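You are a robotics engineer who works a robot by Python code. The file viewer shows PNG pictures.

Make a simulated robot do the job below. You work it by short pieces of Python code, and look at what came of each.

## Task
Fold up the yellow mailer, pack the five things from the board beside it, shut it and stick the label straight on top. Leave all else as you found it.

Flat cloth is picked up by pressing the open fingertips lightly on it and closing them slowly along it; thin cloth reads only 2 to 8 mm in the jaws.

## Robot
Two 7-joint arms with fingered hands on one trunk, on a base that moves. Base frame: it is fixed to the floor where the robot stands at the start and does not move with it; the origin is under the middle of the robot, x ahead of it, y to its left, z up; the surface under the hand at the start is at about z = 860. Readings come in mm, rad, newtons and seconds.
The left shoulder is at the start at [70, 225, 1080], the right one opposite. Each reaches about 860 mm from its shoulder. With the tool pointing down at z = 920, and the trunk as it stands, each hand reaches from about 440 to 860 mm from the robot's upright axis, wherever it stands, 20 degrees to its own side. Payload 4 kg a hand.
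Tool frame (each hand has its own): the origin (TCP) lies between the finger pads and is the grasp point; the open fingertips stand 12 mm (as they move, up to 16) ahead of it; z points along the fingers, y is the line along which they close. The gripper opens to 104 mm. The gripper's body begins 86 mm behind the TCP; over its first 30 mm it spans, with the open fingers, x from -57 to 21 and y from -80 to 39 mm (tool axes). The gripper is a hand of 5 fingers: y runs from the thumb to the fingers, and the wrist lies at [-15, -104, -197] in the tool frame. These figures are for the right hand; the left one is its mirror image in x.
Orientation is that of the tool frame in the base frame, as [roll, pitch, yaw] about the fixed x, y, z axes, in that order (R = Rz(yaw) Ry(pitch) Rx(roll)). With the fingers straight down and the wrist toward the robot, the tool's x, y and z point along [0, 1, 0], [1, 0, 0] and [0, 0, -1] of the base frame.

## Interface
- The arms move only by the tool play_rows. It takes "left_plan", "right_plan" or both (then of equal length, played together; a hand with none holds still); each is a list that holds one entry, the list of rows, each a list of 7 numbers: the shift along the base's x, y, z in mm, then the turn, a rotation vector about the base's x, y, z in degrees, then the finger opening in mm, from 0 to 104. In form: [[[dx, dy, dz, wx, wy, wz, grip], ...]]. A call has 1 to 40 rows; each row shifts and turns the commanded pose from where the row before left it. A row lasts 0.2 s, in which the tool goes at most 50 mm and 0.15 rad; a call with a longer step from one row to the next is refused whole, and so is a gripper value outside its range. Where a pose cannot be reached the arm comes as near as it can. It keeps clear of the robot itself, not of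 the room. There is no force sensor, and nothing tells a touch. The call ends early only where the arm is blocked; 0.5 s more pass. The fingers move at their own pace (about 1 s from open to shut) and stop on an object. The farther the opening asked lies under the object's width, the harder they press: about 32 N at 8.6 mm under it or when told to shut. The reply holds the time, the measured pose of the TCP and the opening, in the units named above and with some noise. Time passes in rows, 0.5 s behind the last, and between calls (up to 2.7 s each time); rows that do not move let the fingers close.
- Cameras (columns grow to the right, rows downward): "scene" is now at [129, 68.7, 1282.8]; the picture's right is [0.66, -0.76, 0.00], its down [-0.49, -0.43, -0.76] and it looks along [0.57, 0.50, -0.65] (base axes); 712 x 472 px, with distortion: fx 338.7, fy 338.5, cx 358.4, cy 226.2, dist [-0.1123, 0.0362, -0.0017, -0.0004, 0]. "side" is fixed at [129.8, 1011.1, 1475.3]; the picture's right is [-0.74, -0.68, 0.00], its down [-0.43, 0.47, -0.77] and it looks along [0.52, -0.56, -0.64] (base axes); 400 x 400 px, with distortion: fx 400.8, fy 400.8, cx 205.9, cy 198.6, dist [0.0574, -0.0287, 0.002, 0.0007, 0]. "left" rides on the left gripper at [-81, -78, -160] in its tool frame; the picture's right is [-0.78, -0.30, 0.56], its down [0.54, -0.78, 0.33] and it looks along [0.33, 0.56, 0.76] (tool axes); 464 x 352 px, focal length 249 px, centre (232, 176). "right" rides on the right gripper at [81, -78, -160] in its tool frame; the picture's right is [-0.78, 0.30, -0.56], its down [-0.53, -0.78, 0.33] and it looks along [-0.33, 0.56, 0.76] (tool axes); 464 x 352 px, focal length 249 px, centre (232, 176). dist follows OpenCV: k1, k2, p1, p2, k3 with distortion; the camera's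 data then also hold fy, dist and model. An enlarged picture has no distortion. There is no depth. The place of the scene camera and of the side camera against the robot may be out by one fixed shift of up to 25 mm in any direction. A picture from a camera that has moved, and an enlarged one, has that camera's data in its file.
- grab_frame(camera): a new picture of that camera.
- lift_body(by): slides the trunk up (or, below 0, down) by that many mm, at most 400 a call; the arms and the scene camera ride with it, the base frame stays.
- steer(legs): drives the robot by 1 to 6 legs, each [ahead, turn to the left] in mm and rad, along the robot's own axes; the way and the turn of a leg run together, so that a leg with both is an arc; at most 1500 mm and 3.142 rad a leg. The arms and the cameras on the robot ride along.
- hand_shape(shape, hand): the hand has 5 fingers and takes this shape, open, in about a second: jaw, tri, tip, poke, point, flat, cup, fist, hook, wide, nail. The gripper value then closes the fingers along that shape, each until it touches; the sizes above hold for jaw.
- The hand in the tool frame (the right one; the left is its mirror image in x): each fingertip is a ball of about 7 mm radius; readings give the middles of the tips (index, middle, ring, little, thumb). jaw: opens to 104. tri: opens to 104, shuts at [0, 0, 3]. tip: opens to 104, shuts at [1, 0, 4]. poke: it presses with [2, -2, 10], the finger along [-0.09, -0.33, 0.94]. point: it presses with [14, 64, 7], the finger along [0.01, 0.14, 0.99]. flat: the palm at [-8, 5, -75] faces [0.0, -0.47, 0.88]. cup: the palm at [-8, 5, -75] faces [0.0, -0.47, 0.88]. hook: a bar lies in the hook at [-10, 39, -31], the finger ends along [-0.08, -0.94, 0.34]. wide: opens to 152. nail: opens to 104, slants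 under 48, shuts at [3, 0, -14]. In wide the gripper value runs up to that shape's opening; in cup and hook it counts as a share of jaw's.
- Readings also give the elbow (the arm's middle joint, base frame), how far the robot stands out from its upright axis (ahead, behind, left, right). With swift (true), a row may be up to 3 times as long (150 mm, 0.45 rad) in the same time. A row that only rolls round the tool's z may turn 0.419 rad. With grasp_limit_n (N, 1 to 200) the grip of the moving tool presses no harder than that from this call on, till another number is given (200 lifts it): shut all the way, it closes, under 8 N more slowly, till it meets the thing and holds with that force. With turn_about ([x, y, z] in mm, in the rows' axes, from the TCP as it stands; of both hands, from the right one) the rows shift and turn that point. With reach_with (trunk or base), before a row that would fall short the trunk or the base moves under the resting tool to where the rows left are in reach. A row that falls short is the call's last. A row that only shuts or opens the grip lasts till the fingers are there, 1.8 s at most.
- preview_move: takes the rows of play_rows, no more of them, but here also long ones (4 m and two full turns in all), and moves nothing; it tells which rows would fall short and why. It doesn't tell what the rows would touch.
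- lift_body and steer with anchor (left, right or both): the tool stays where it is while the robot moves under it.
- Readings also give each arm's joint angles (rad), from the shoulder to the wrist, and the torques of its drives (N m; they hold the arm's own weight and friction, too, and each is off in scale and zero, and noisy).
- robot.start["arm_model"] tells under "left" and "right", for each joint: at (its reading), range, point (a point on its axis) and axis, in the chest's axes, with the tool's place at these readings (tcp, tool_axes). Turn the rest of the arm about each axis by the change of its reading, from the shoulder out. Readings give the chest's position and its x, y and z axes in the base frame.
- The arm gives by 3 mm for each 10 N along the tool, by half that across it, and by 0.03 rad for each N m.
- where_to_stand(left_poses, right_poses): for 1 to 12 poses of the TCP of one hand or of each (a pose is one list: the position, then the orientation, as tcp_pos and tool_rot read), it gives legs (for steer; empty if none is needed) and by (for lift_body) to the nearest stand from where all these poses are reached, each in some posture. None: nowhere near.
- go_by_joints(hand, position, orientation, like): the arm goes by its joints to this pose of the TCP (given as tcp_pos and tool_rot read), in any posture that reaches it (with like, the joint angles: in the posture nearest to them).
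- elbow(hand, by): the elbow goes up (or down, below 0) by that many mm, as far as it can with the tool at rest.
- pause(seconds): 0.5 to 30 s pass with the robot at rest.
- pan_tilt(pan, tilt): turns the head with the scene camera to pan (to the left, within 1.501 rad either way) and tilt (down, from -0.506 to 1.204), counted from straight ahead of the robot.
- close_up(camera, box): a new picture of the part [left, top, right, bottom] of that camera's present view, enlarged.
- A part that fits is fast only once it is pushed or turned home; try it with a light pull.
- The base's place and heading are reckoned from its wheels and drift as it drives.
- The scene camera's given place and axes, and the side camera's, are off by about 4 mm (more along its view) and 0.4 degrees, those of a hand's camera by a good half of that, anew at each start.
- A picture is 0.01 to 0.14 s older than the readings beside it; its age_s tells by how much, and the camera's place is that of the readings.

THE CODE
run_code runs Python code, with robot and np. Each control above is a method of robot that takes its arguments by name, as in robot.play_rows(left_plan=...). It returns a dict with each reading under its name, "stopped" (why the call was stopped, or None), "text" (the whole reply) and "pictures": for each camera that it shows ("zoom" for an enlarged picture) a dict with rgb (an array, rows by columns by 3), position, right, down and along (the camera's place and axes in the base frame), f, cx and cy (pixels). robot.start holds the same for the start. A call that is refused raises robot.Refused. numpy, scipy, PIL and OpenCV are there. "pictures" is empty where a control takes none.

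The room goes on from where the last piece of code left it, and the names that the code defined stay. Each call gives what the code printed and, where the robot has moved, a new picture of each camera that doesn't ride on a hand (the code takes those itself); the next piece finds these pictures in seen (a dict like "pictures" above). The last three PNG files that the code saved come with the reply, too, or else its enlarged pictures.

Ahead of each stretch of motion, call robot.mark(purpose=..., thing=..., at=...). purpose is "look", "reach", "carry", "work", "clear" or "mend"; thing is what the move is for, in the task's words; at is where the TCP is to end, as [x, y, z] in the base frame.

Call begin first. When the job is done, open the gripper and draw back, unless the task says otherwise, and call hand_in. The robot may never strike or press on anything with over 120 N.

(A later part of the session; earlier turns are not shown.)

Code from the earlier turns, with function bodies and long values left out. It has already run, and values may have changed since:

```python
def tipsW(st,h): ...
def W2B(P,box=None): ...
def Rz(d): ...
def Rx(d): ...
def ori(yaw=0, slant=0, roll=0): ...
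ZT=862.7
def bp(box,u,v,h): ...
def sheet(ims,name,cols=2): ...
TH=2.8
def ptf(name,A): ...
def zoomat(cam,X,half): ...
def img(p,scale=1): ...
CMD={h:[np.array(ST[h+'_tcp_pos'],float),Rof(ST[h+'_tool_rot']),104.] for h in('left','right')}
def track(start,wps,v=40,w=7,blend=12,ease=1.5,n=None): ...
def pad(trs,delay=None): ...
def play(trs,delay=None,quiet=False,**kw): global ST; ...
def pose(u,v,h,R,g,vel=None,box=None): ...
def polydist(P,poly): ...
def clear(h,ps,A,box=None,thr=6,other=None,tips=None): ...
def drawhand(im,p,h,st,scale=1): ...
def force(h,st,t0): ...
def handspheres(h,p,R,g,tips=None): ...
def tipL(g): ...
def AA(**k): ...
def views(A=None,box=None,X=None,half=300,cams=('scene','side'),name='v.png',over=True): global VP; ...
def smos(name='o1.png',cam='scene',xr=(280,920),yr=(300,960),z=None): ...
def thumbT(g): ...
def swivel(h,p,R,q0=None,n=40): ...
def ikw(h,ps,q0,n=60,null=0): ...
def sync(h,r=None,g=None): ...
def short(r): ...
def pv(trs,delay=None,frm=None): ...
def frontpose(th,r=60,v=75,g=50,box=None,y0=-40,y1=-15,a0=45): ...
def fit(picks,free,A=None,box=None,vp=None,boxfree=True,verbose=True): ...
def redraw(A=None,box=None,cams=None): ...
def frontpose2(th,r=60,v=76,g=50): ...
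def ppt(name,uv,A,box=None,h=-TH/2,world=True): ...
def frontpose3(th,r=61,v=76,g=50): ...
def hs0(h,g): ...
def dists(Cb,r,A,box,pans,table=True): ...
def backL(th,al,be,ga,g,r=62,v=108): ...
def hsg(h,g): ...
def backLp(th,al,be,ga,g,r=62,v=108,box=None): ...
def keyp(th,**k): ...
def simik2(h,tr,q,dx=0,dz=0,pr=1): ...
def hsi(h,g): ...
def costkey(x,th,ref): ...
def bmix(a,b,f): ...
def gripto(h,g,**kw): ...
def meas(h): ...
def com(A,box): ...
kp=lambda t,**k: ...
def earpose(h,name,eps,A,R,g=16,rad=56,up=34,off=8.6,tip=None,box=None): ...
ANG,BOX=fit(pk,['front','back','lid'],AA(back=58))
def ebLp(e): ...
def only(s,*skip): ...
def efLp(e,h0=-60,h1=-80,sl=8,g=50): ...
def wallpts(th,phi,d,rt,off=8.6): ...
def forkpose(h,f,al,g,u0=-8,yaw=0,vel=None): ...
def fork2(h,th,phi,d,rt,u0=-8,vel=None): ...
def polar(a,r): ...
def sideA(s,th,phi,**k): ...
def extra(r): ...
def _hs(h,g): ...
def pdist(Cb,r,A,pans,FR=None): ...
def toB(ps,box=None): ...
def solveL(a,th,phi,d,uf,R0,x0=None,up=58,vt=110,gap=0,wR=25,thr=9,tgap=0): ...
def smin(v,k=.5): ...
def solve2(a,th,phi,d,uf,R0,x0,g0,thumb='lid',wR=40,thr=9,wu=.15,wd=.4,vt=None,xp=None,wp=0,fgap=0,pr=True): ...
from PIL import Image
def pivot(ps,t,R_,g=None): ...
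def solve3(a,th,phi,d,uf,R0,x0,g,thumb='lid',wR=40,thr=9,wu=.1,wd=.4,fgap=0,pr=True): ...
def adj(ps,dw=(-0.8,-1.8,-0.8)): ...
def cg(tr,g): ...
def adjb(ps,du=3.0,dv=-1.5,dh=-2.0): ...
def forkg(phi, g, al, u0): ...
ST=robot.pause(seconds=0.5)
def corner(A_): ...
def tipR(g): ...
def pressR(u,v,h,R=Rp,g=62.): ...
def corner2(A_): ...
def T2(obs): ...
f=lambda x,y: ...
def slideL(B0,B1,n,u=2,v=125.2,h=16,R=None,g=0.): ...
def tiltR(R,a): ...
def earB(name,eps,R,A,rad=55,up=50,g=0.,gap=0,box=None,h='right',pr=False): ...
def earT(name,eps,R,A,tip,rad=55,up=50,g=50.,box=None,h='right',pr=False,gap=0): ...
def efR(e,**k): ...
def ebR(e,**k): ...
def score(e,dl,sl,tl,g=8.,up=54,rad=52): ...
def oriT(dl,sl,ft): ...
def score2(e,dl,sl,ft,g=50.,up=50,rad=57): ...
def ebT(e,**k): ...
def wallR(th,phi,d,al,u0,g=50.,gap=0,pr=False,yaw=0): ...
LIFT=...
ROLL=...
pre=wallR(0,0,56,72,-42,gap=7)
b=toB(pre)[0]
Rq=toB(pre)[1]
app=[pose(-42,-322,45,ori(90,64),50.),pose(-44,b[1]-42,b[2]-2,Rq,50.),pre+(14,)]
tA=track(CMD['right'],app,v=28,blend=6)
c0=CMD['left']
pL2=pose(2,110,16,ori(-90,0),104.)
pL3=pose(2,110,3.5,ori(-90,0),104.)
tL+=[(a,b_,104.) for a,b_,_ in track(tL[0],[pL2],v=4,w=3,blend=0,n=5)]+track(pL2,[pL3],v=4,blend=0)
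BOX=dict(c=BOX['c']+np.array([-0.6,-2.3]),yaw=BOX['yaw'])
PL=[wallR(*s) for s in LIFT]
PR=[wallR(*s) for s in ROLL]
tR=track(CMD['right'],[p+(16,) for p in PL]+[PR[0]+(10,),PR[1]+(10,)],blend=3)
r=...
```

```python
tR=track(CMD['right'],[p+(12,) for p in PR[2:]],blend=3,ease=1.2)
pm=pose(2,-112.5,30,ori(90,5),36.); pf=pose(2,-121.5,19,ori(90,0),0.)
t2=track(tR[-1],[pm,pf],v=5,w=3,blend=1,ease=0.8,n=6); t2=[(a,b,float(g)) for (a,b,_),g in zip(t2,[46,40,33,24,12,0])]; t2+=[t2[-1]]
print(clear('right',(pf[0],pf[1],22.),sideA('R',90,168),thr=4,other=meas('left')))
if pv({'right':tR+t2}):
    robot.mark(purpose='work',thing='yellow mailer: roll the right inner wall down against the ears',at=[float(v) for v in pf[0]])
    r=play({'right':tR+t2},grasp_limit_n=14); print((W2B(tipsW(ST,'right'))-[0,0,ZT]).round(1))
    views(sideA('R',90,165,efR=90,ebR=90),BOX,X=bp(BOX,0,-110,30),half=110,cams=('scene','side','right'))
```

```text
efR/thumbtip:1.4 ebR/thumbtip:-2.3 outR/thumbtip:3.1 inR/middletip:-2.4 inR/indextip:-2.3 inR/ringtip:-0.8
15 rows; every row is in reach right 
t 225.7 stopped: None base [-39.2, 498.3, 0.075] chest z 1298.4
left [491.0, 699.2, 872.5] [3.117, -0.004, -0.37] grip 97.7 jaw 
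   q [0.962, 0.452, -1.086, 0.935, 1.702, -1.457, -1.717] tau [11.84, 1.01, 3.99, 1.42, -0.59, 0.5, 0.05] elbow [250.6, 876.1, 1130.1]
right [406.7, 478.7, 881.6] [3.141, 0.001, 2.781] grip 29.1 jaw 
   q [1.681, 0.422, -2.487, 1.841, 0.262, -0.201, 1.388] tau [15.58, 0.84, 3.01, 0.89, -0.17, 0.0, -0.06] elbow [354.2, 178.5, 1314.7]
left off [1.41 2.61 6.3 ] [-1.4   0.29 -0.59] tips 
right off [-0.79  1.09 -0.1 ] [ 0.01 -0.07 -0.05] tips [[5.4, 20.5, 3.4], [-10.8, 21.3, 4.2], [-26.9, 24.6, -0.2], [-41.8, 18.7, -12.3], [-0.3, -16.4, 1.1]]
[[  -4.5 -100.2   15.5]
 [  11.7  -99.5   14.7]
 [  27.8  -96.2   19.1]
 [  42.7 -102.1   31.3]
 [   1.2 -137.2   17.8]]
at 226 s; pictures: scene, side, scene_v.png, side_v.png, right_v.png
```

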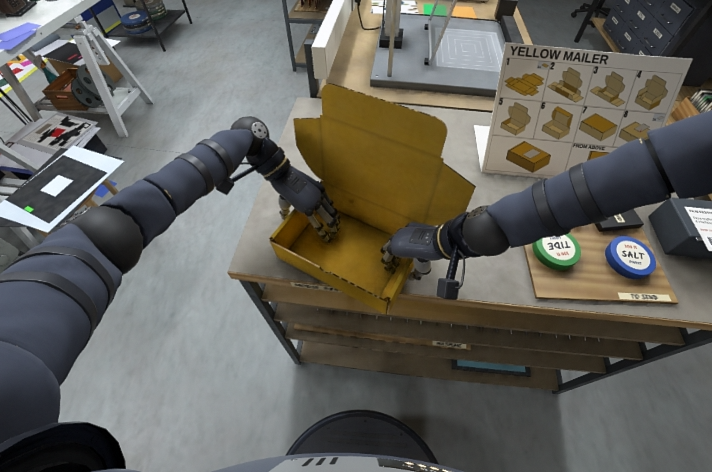

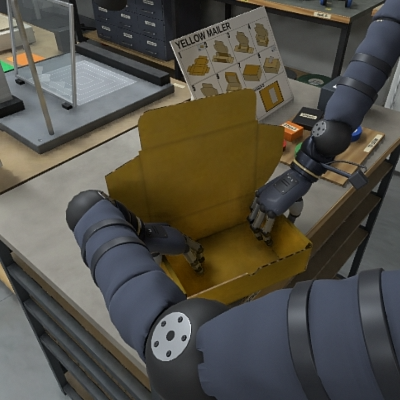

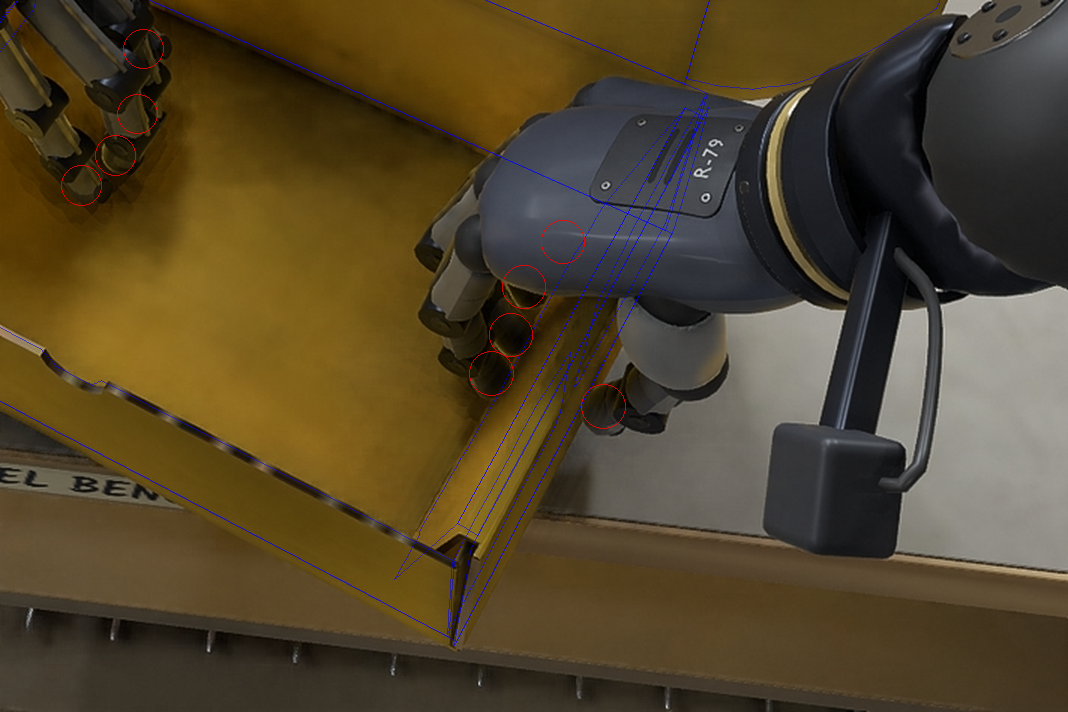

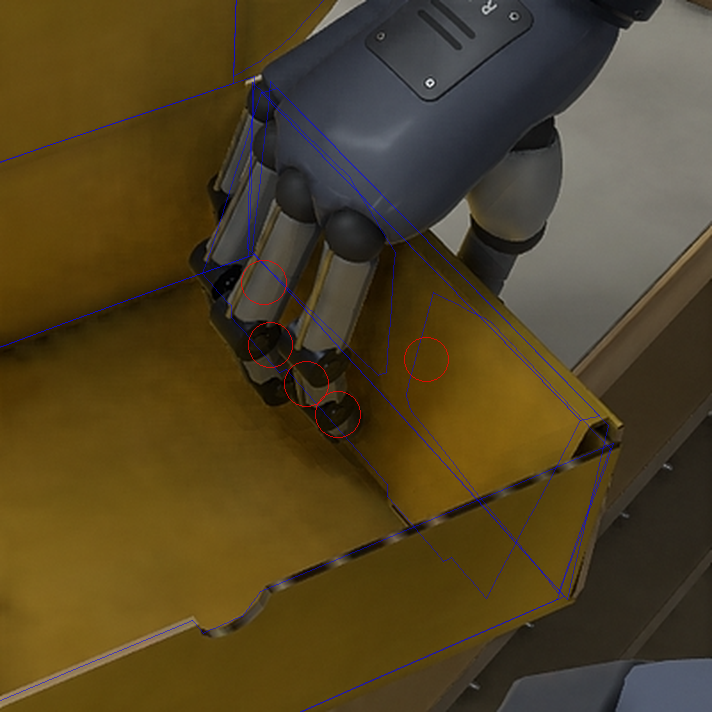

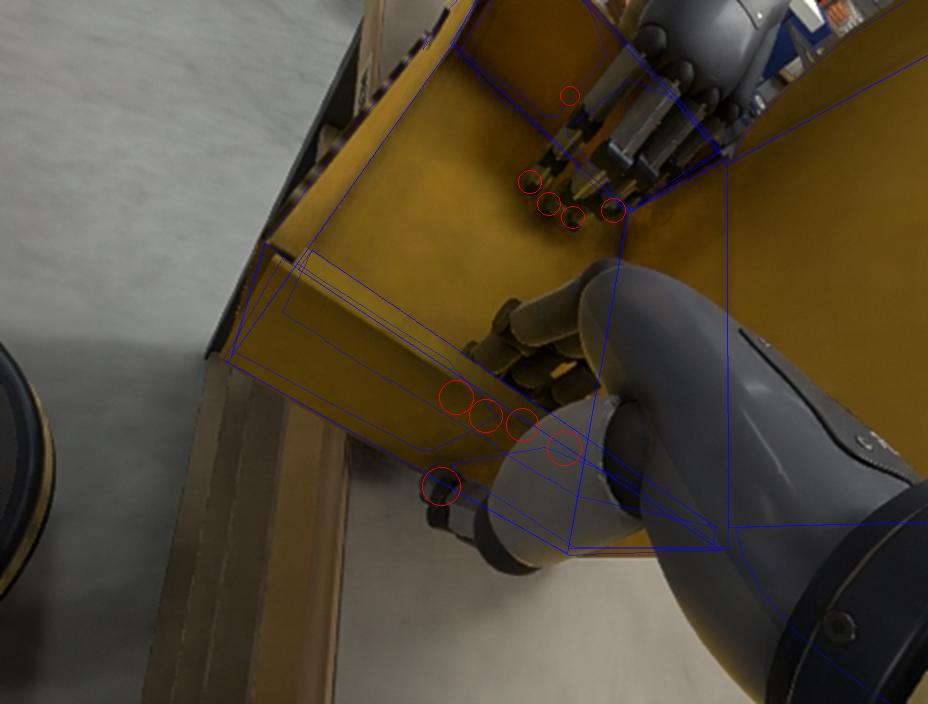

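```python
p1=tuple(CMD['right']); p2=pose(2,-125.0,20.5,ori(90,9),0.); p3=pose(2,-125.0,11,ori(90,-1),0.)
t1=[p1]*2+track(p1,[p2],v=2,w=2.5,blend=0)+[p2]*2
if pv({'right':t1+track(p2,[p3],v=3,w=3,blend=0)}):
    robot.mark(purpose='work',thing='yellow mailer: press the right tabs home',at=[float(v) for v in p3[0]])
    r=play({'right':t1},grasp_limit_n=200,quiet=True); T=(W2B(tipsW(ST,'right'))-[0,0,ZT]); print(T.round(1)); gapv=T[:2,1].mean()-T[4,1]; print(gapv)
    if gapv<21.5:
        r=play({'right':track(p2,[p3],v=3,w=3,blend=0)},quiet=True); print((W2B(tipsW(ST,'right'))-[0,0,ZT]).round(1))
    views(sideA('R',90,180,efR=90,ebR=90),BOX,X=bp(BOX,-10,-115,30),half=90,cams=('scene','side'),over=False)
    img(zoomat('left',bp(BOX,0,-120,20),90),2).save('left_v.png')
```

```text
15 rows; every row is in reach right 
left off [1.61 1.91 6.9 ] [-1.28  0.12 -0.13] tips 
right off [-2.26  0.47 -3.2 ] [-0.15 -0.    0.12] tips [[7.3, 10.3, 2.4], [-10.6, 11.3, 2.7], [-28.3, 11.4, -1.6], [-41.8, 12.6, -11.3], [0.7, -7.3, 0.7]]
[[  -7.6 -114.8   16.5]
 [  10.3 -113.8   16.4]
 [  28.  -114.3   20.7]
 [  41.5 -114.6   30.4]
 [  -1.  -132.5   15.5]]
18.174023709459334
left off [0.61 0.71 7.5 ] [-1.16 -0.05 -0.13] tips 
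right off [0.04 0.37 6.2 ] [ 0.51 -0.56 -0.1 ] tips [[10.4, 9.0, 3.0], [-11.1, 10.0, 2.1], [-26.5, 10.9, -0.7], [-41.1, 11.1, -13.2], [2.2, -8.7, 0.7]]
[[  -8.5 -115.6   14.1]
 [  13.  -114.7   15.1]
 [  28.4 -113.8   18. ]
 [  42.9 -113.5   30.6]
 [  -0.3 -133.3   16.5]]
at 231 s; pictures: scene, side, scene_v.png, side_v.png, left_v.png
```

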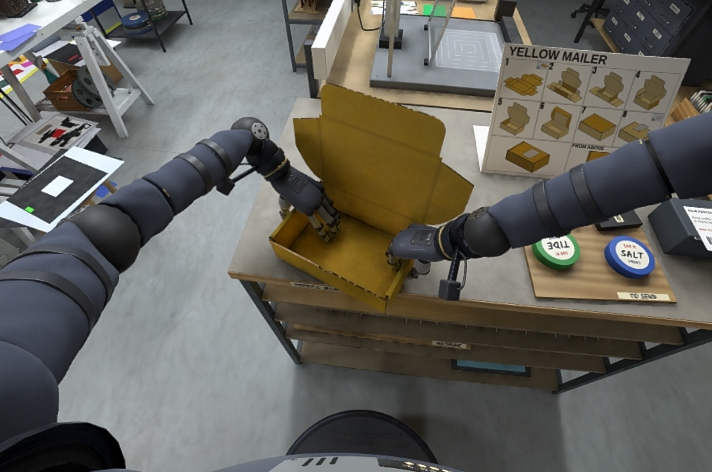

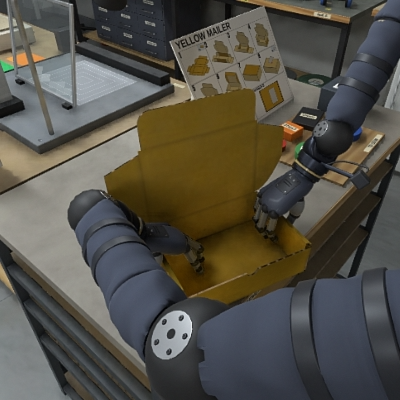

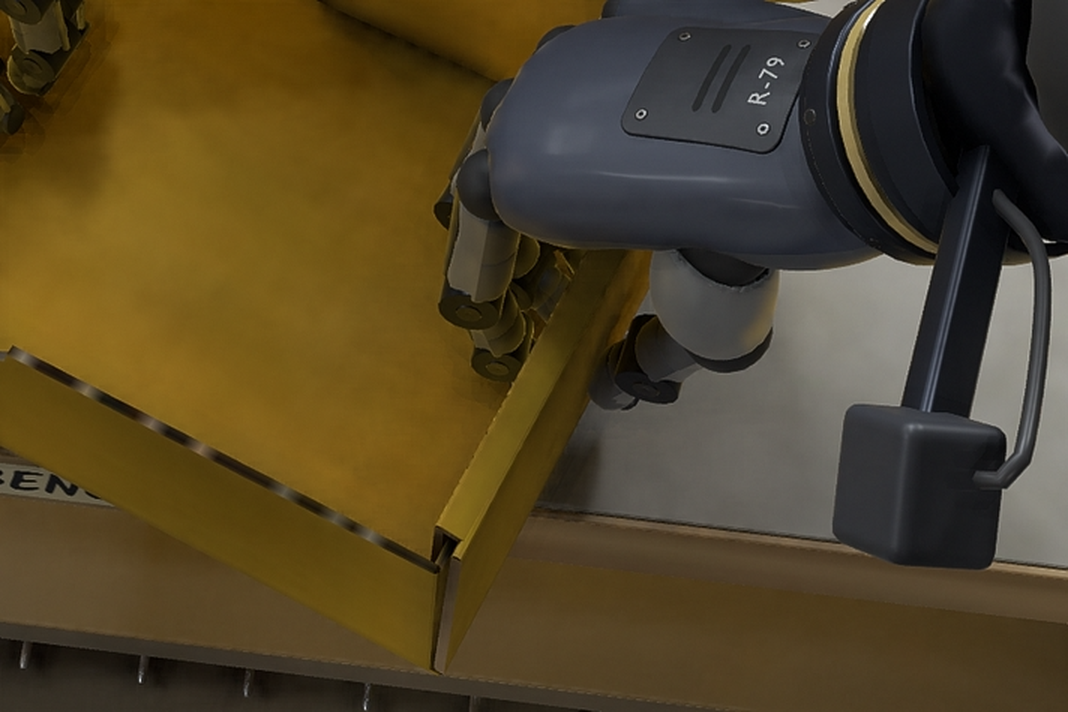

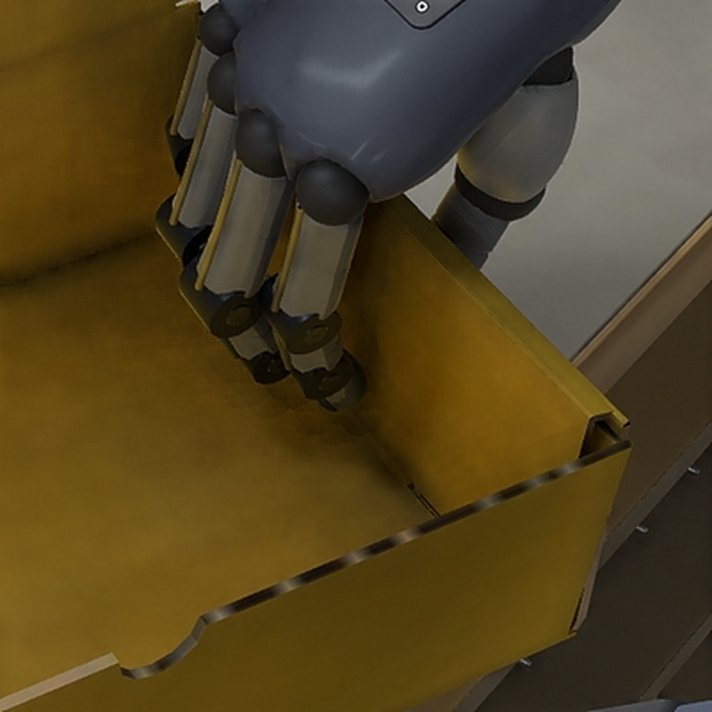

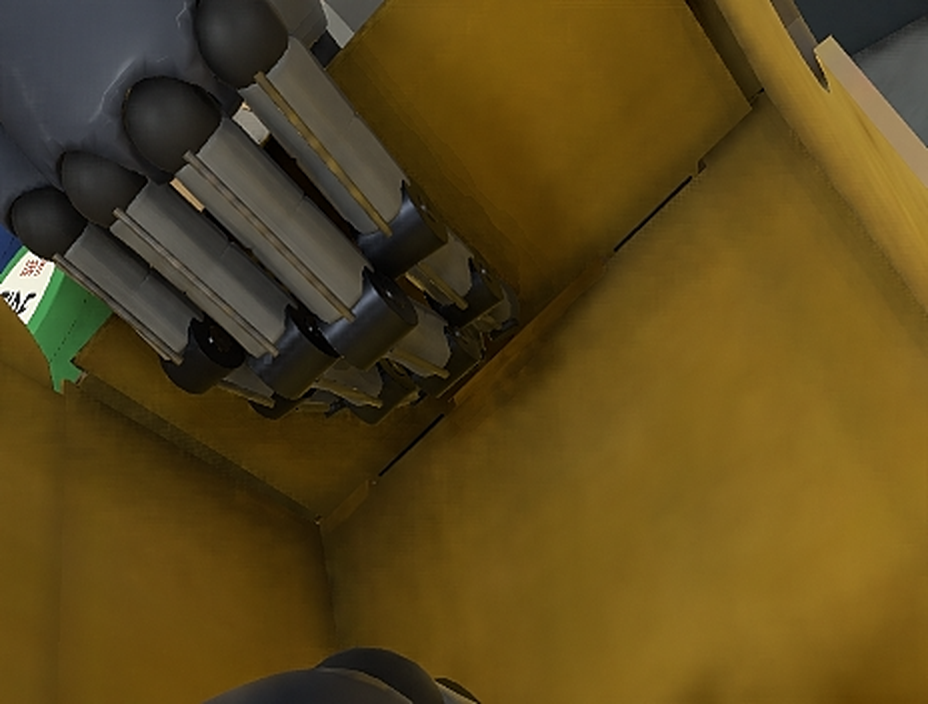

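```python
def enh(z,s=2):
    a=z['rgb'].astype(float); lo,hi=np.percentile(a,1),np.percentile(a,97); a=np.clip((a-lo)/(hi-lo),0,1)**0.7*255
    return Image.fromarray(a.astype(np.uint8)).resize((int(a.shape[1]*s),int(a.shape[0]*s)),Image.LANCZOS)
za=zoomat('right',bp(BOX,-45,120,5),35); zb=zoomat('left',bp(BOX,-45,-120,5),35); zc=zoomat('left',bp(BOX,45,-120,5),35); zd=zoomat('scene',bp(BOX,-45,120,5),35)
sheet([enh(za,1.5),enh(zb,1.5),enh(zc,1.5),enh(zd,1)],'a.png')
```

```text
at 231 s; pictures: a.png
```

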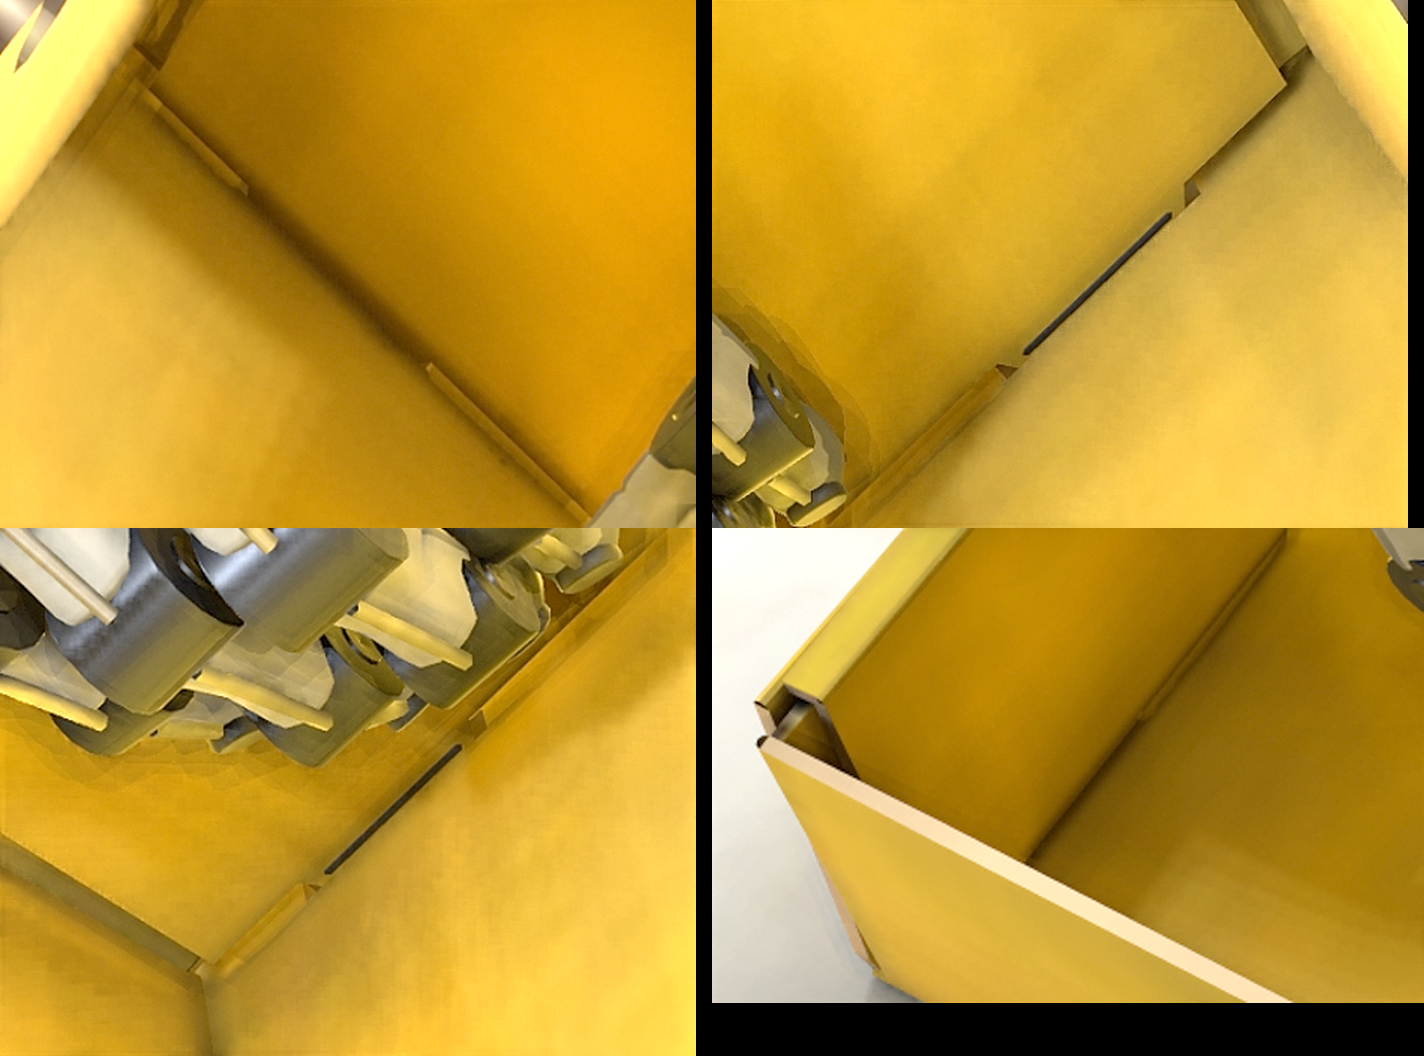

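```python
ANG.update(sideA('R',90,180,efR=90,ebR=90)); ANG.update(outL=90,spL=90,inL=90)
BT=dict(c=np.array([487.,537.]),yaw=np.radians(4.))
print(toB(CMD['right'])[0],toB(meas('right'))[0])
def slideH(B0,B1,n,u,v,h,R,g=0.):
    P0=bp(B0,u,v,h);P1=bp(B1,u,v,h); out=[];bs=[]
    for f in np.linspace(0,1,n+1)[1:]:
        yw=B0['yaw']*(1-f)+B1['yaw']*f; P=P0*(1-f)+P1*f; c=P[:2]-(Rz(np.degrees(yw))@[u,v,0])[:2]; b=dict(c=c,yaw=yw); bs.append(b); out.append(pose(u,v,h,R,g,box=b))
    return out,bs
o,bs=slideH(BOX,BT,8,2,-125,17.3,ori(90,-1)); st=pose(2,-125,17.3,ori(90,-1),0.)
tR=[tuple(CMD['right'])]*2+track(CMD['right'],[st],v=4,blend=0,n=2)+track(st,o,v=12,w=4,blend=2,ease=2)
def tipLi(g): return np.array([-6,g/2+7,3.8])
def pressL(u,v,h,R=ori(8,20),g=62.,box=None): return pose(*(np.array([u,v,h])-R@tipLi(g)),R,g,box=box)
wL=[pose(2,113,70,ori(-90,0),104.),pose(-5,105,118,ori(-78,2),104.),pose(-45,0,125,ori(-35,10),80.,box=BT),pressL(-43,-112,108,box=BT)]
tL=track(CMD['left'],wL,v=28,w=7.5,blend=8); tL=[(a,b,104. if i<8 else 62.) for i,(a,b,_) in enumerate(tL)]
print(len(tR),len(tL)); P=pad({'left':tL,'right':tR})
for i in range(0,len(P['left']),2):
    pl=P['right'][i]; yw=np.arctan2(-pl[1][1,0],-pl[1][0,0]); b=dict(c=pl[0][:2]-(Rz(np.degrees(yw))@[2,-125,0])[:2],yaw=yw)
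    print(i,np.degrees(yw).round(),clear('left',P['left'][i],ANG,b,thr=12,other=pl))
pv({'left':tL+[pressL(-39,-120.5,72,box=BT)],'right':tR})
```

```text
[   2. -125.   11.] [   1.91 -124.64   17.2 ]
16 21
0 -21.0 floor/middletip:1.4 floor/indextip:1.9 floor/ringtip:5.9 outL/thenar:2.8 spL/thenar:3.7 inL/thenar:8.9 TABLE/middletip:4.1 TABLE/indextip:4.6 TABLE/thumbtip:4.6 TABLE/ringtip:8.6
2 -21.0 
4 -20.0 
6 -16.0 
8 -11.0 
10 -6.0 
12 -1.0 
14 3.0 
16 4.0 OTHER palm/indextip:22.8
18 4.0 OTHER palm/indextip:14.1
20 4.0 OTHER palm/indextip:19.4
22 rows; every row is in reach left
at 231 s; pictures: scene, side
```

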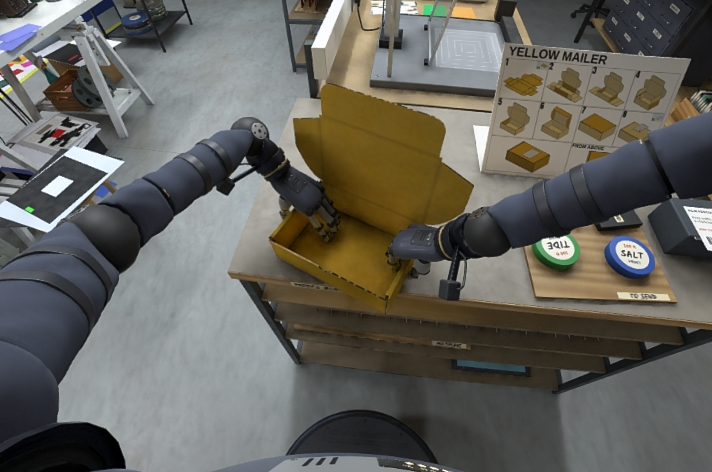

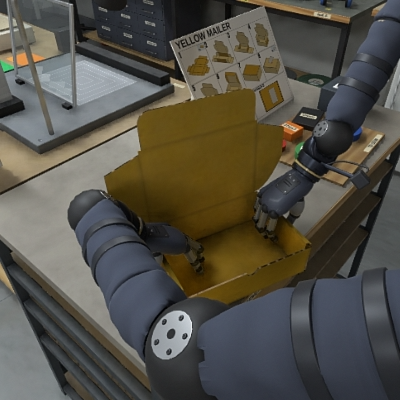

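```python
wL[-1]=pressL(-50,-114,106,box=BT); wL[-2]=pose(-60,0,125,ori(-35,10),80.,box=BT)
tL=track(CMD['left'],wL,v=28,w=7.5,blend=8); tL=[(a,b,104. if i<8 else 62.) for i,(a,b,_) in enumerate(tL)]
if pv({'left':tL,'right':tR}):
    robot.mark(purpose='carry',thing='yellow mailer: slide it square onto the table',at=[float(v) for v in tR[-1][0]])
    r=play({'left':tL,'right':tR})
    views(ANG,BT,X=bp(BT,0,0,90),half=250,cams=('scene','side','right'))
```

```text
21 rows; every row is in reach left 
t 236.2 stopped: None base [-39.2, 498.3, 0.075] chest z 1298.7
left [409.3, 419.5, 959.7] [2.79, 0.0, 1.776] grip 61.7 jaw 
   q [0.571, -0.084, -1.34, 1.719, -0.466, -1.794, 1.332] tau [10.04, -6.29, 5.93, 4.79, -0.83, 0.33, 0.02] elbow [190.1, 695.4, 1028.2]
right [498.1, 413.4, 879.8] [-3.131, 0.001, -3.073] grip 8.4 jaw 
   q [1.592, 0.473, -2.395, 1.323, -0.314, 0.56, 1.513] tau [17.38, 0.75, 2.88, -1.69, -0.15, -0.32, -0.08] elbow [350.1, 164.8, 1292.3]
left off [1.67 1.54 0.43] [ 0.03 -0.14 -0.24] tips [[-6.6, 38.4, 4.3], [10.5, 38.4, 3.8], [26.8, 39.4, -0.2], [41.8, 37.7, -11.2], [0.4, -38.6, 2.9]]
right off [ 0.39  0.96 -0.2 ] [ 0.4  -0.03 -0.07] tips [[2.1, 10.7, 3.0], [-11.1, 10.0, 2.1], [-26.4, 9.2, -0.9], [-41.1, 11.1, -13.2], [1.2, -6.9, 1.4]]
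at 236 s; pictures: scene, side, scene_v.png, side_v.png, right_v.png
```

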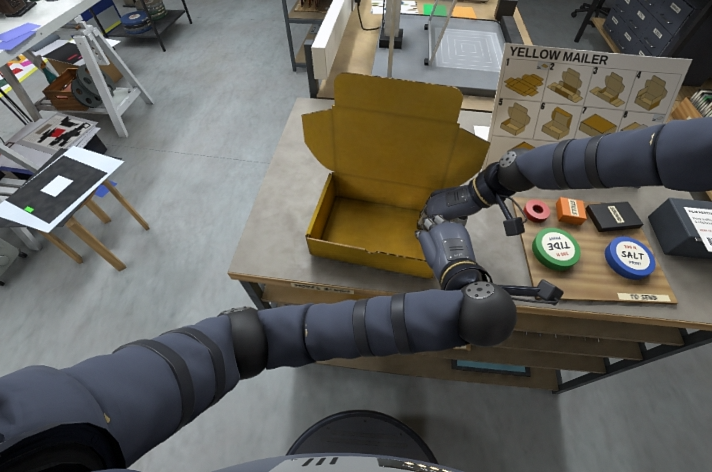

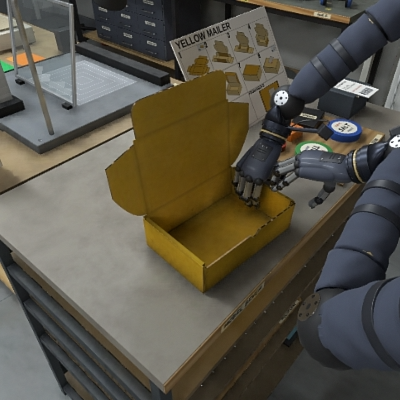

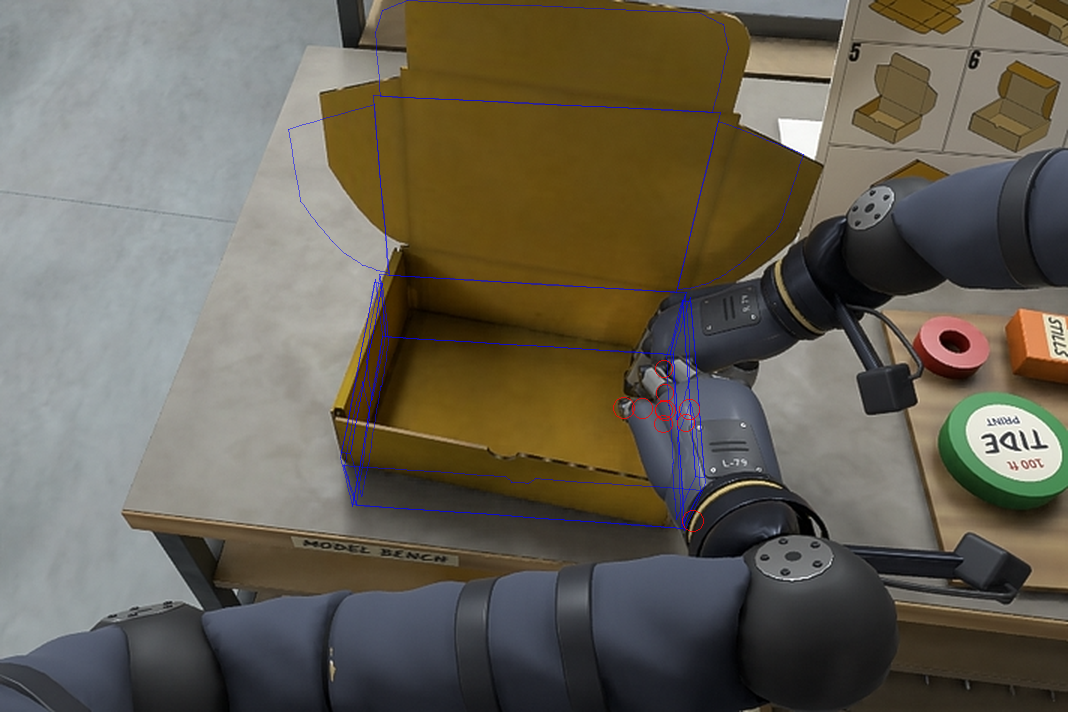

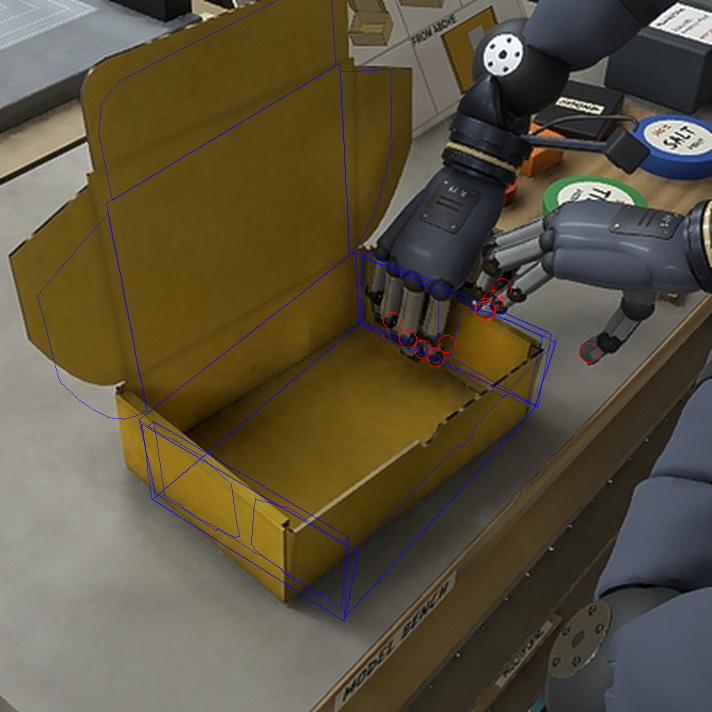

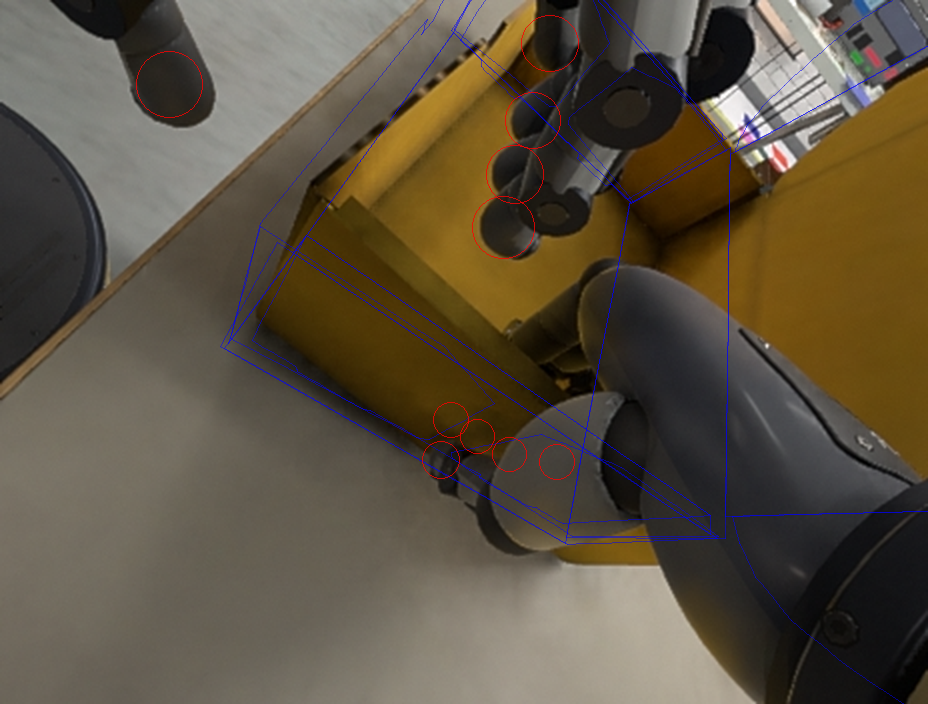

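```python
picks=[('side',(125,470),'outL',(85.8,128.5),-2.8),('side',(287,602),'outL',(-85.8,128.5),-2.8),('side',(294,528),'front',(-157.6,126)),('side',(541,350),'front',(-157.6,-126)),('side',(10,254),'flL',(293.3,181.4)),('side',(411,68),'flR',(293.3,-181.4)),
('scene',(334,416),'front',(-157.6,126)),('scene',(321,93),'flL',(293.3,181.4)),('scene',(823,166),'flR',(293.3,-181.4)),('right',(258,316),'outR',(-85.8,-128.5),-2.8),('right',(312,185),'front',(-157.6,-126))]
A1,B1=fit(picks,['front','back','lid'],ANG,dict(c=np.array([512.,536]),yaw=-0.1)); ANG.update(A1); BOX=B1; redraw(ANG,BOX,['right'])
for h in CMD: print(h,(W2B(tipsW(ST,h))-[0,0,ZT]).round(1))
zl=zoomat('left',bp(BOX,-65,-124,72),40); zr=zoomat('right',bp(BOX,-65,-124,72),40); sheet([img(zl,1.5),img(zr,1.5)],'a.png')
```

```text
box [505.97 539.76] -4.51 {'front': 86.2, 'back': 85.6, 'lid': -0.7} res mm [2.76 3.08 2.55 1.17 1.29 0.21 0.43 0.49 0.36 4.79 2.18]
left [[ -49.  -123.3  106.2]
 [ -54.  -106.9  106.7]
 [ -59.   -91.4  110.8]
 [ -68.4  -78.5  120.5]
 [-120.9 -137.    81. ]]
right [[  -1.6 -116.3   14. ]
 [  11.6 -115.1   14.9]
 [  26.8 -113.6   17.9]
 [  41.1 -109.4   30.2]
 [   1.9 -133.6   15.8]]
at 236 s; pictures: right_v.png, a.png
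```

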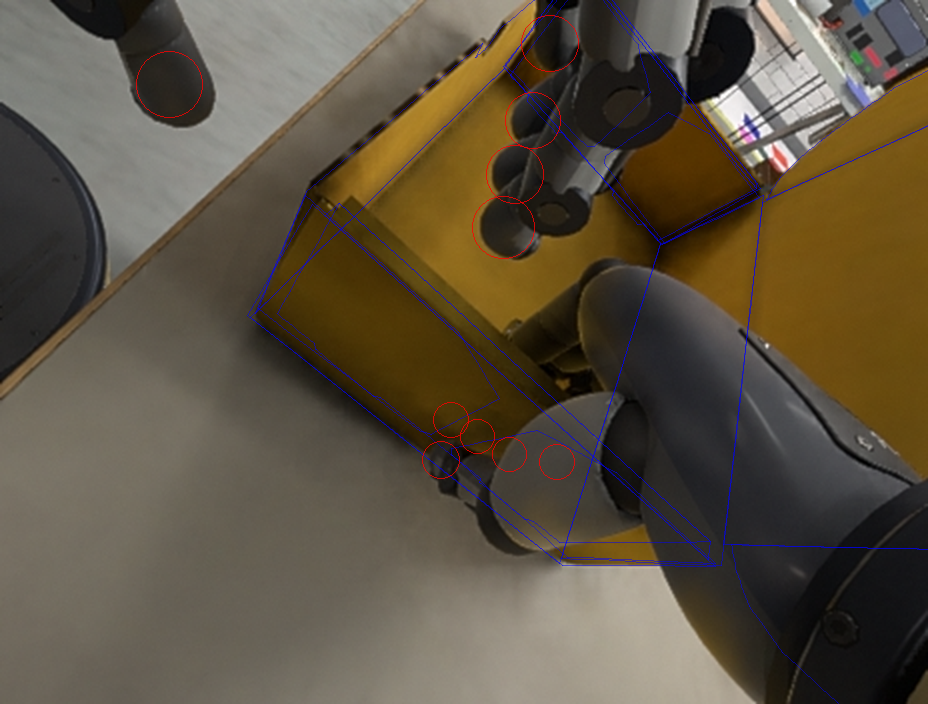

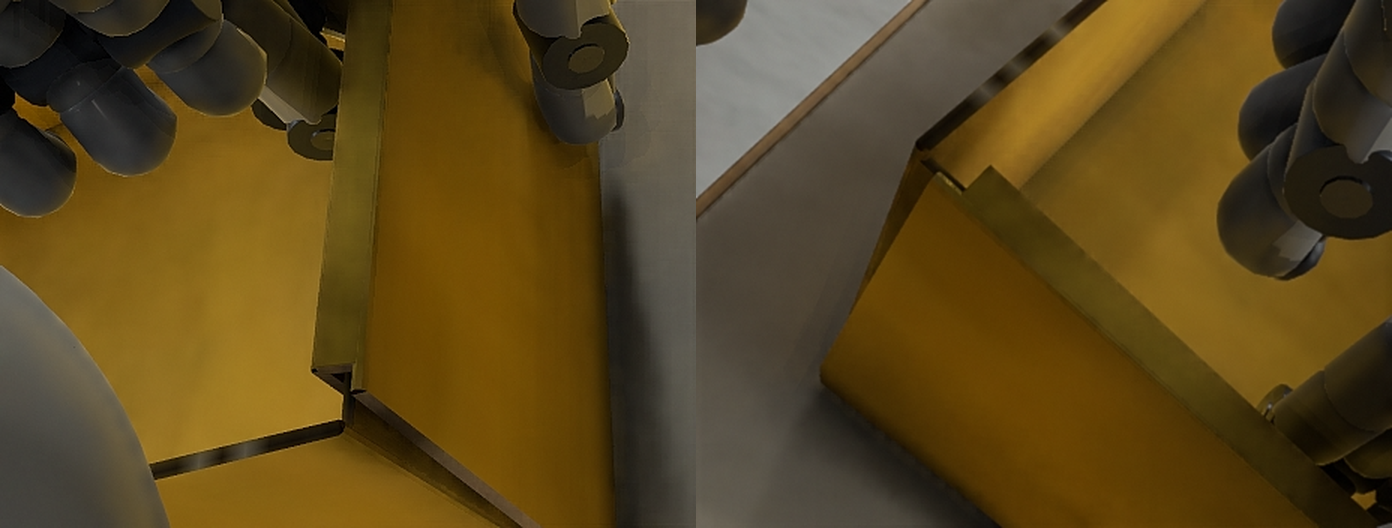

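```python
Xi=T2([(zl,f(312,369)),(zr,f(991-696,166))]); Xo=T2([(zl,f(355,365)),(zr,f(963-696,195))]); Xf=T2([(zl,f(215,68)),(zr,f(1263-696,228))])
vi=W2B(Xi)[1]; print('inner edge v',vi, 'index by camera minus reading',W2B(Xf)-W2B(tipsW(ST,'left')[0]))
```

```text
[ -80.9 -117.5   71.9] [0.7280503577227819, 0.7280503577225637]
[ -80.8 -123.9   70. ] [0.7138364772703425, 0.7138364772701797]
[ -47.4 -119.8  103.4] [0.271848362423984, 0.2718483624240458]
inner edge v -117.50906867967933 index by camera minus reading [ 1.63  3.53 -2.79]
at 236 s; pictures: none, as the robot has not moved
```

```python
Rpl=toB(CMD['left'])[1]
w=[pressL(-44,-123.8,85,Rpl)+(12,),pressL(-43,-123.8,70.5,Rpl)+(3.5,)]
tL=track(CMD['left'],w,blend=1); print(clear('left',w[0][:3],ANG,thr=5,other=meas('right')))
if pv({'left':tL}):
    robot.mark(purpose='work',thing='yellow mailer: press the top of the right wall down',at=[float(v) for v in tL[-1][0]])
    r=play({'left':tL,'right':[tuple(CMD['right'])]*len(tL)},grasp_limit_n=16,quiet=True)
    for h in CMD: print(h,(W2B(tipsW(ST,h))-[0,0,ZT]).round(1))
    zl=zoomat('left',bp(BOX,-65,-124,72),40); zr=zoomat('right',bp(BOX,-65,-124,72),40); zs=zoomat('side',bp(BOX,-40,-120,10),40); sheet([img(zl,1.5),img(zr,1.5),enh(zs,1.3)],'a.png')
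```

```text
spR/indextip:4.1 OTHER palm/index:20.6
8 rows; every row is in reach left 
left off [1.57 1.6  7.93] [-0.26 -1.84 -0.23] tips [[-6.0, 39.6, 3.7], [10.5, 38.4, 3.8], [26.8, 39.4, -0.2], [40.8, 35.6, -10.9], [0.4, -38.6, 2.9]]
right off [ 0.59  0.76 -0.1 ] [ 0.19 -0.33 -0.3 ] tips [[5.3, 10.6, 4.3], [-10.3, 9.3, 2.6], [-27.3, 8.8, -0.5], [-41.5, 11.2, -12.2], [-0.5, -7.9, 1.0]]
left [[ -40.5 -121.8   80.3]
 [ -46.1 -106.3   79.6]
 [ -51.2  -90.7   83.5]
 [ -62.4  -79.3   91.9]
 [-112.2 -136.4   52. ]]
right [[  -4.4 -117.1   12.7]
 [  11.2 -116.1   14.5]
 [  28.1 -114.2   17.7]
 [  41.7 -109.6   29.5]
 [   3.9 -134.5   16.3]]
at 238 s; pictures: scene, side, a.png
```

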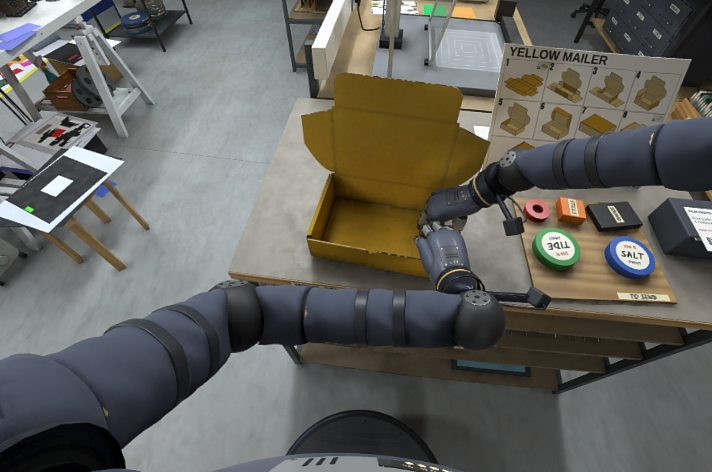

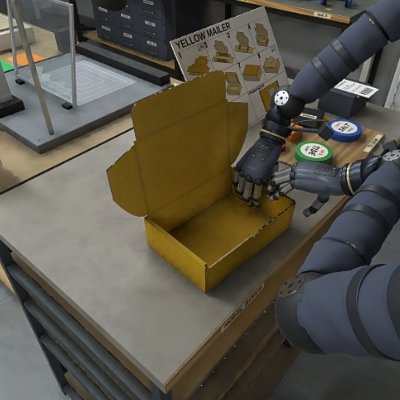

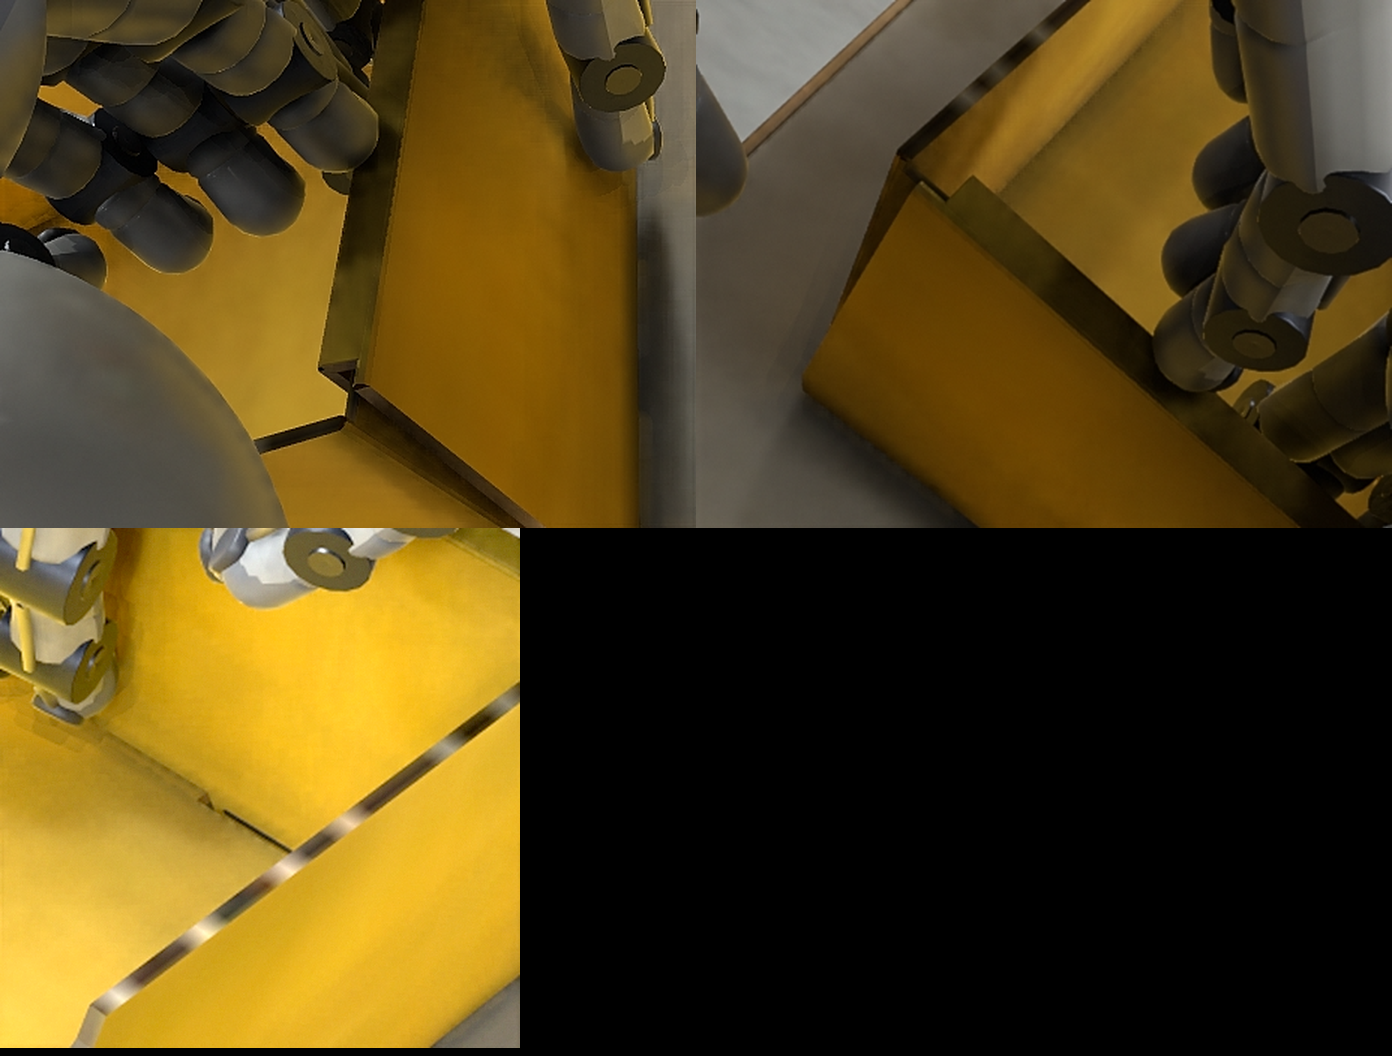

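```python
tL=track(CMD['left'],[pressL(-43,-123.8,77,Rpl)],v=3,blend=0); tL+=[tL[-1]]*2
robot.mark(purpose='work',thing='yellow mailer: let the right tabs drop into their slots',at=[float(v) for v in tL[-1][0]])
r=play({'left':tL,'right':[tuple(CMD['right'])]*len(tL)},grasp_limit_n=2,quiet=True)
for h in CMD: print(h,(W2B(tipsW(ST,h))-[0,0,ZT]).round(1))
zl=zoomat('left',bp(BOX,-65,-124,72),40); zr=zoomat('right',bp(BOX,-65,-124,72),40); zs=zoomat('side',bp(BOX,-40,-120,10),40); sheet([img(zl,1.5),img(zr,1.5),enh(zs,1.3)],'a.png')
```

```text
left off [2.57 1.   3.23] [-0.11 -0.87 -0.01] tips [[-6.5, 36.6, 4.5], [10.5, 38.4, 3.8], [26.8, 39.4, -0.2], [42.5, 35.8, -11.0], [0.4, -38.6, 2.9]]
right off [-0.31  0.06 -2.  ] [0.1  0.12 0.04] tips [[6.0, 13.4, 4.2], [-10.8, 12.2, 2.8], [-27.5, 9.7, 0.1], [-42.0, 10.7, -11.7], [0.9, -10.9, 1.7]]
left [[ -41.5 -123.4   79.6]
 [ -45.  -106.7   80.9]
 [ -50.1  -91.2   84.9]
 [ -61.5  -78.1   93.6]
 [-111.4 -137.    54.4]]
right [[  -6.5 -115.2   10.9]
 [  10.3 -113.9   12.3]
 [  27.2 -113.9   15. ]
 [  41.4 -110.5   26.7]
 [   2.2 -138.5   13.8]]
at 240 s; pictures: scene, side, a.png
```

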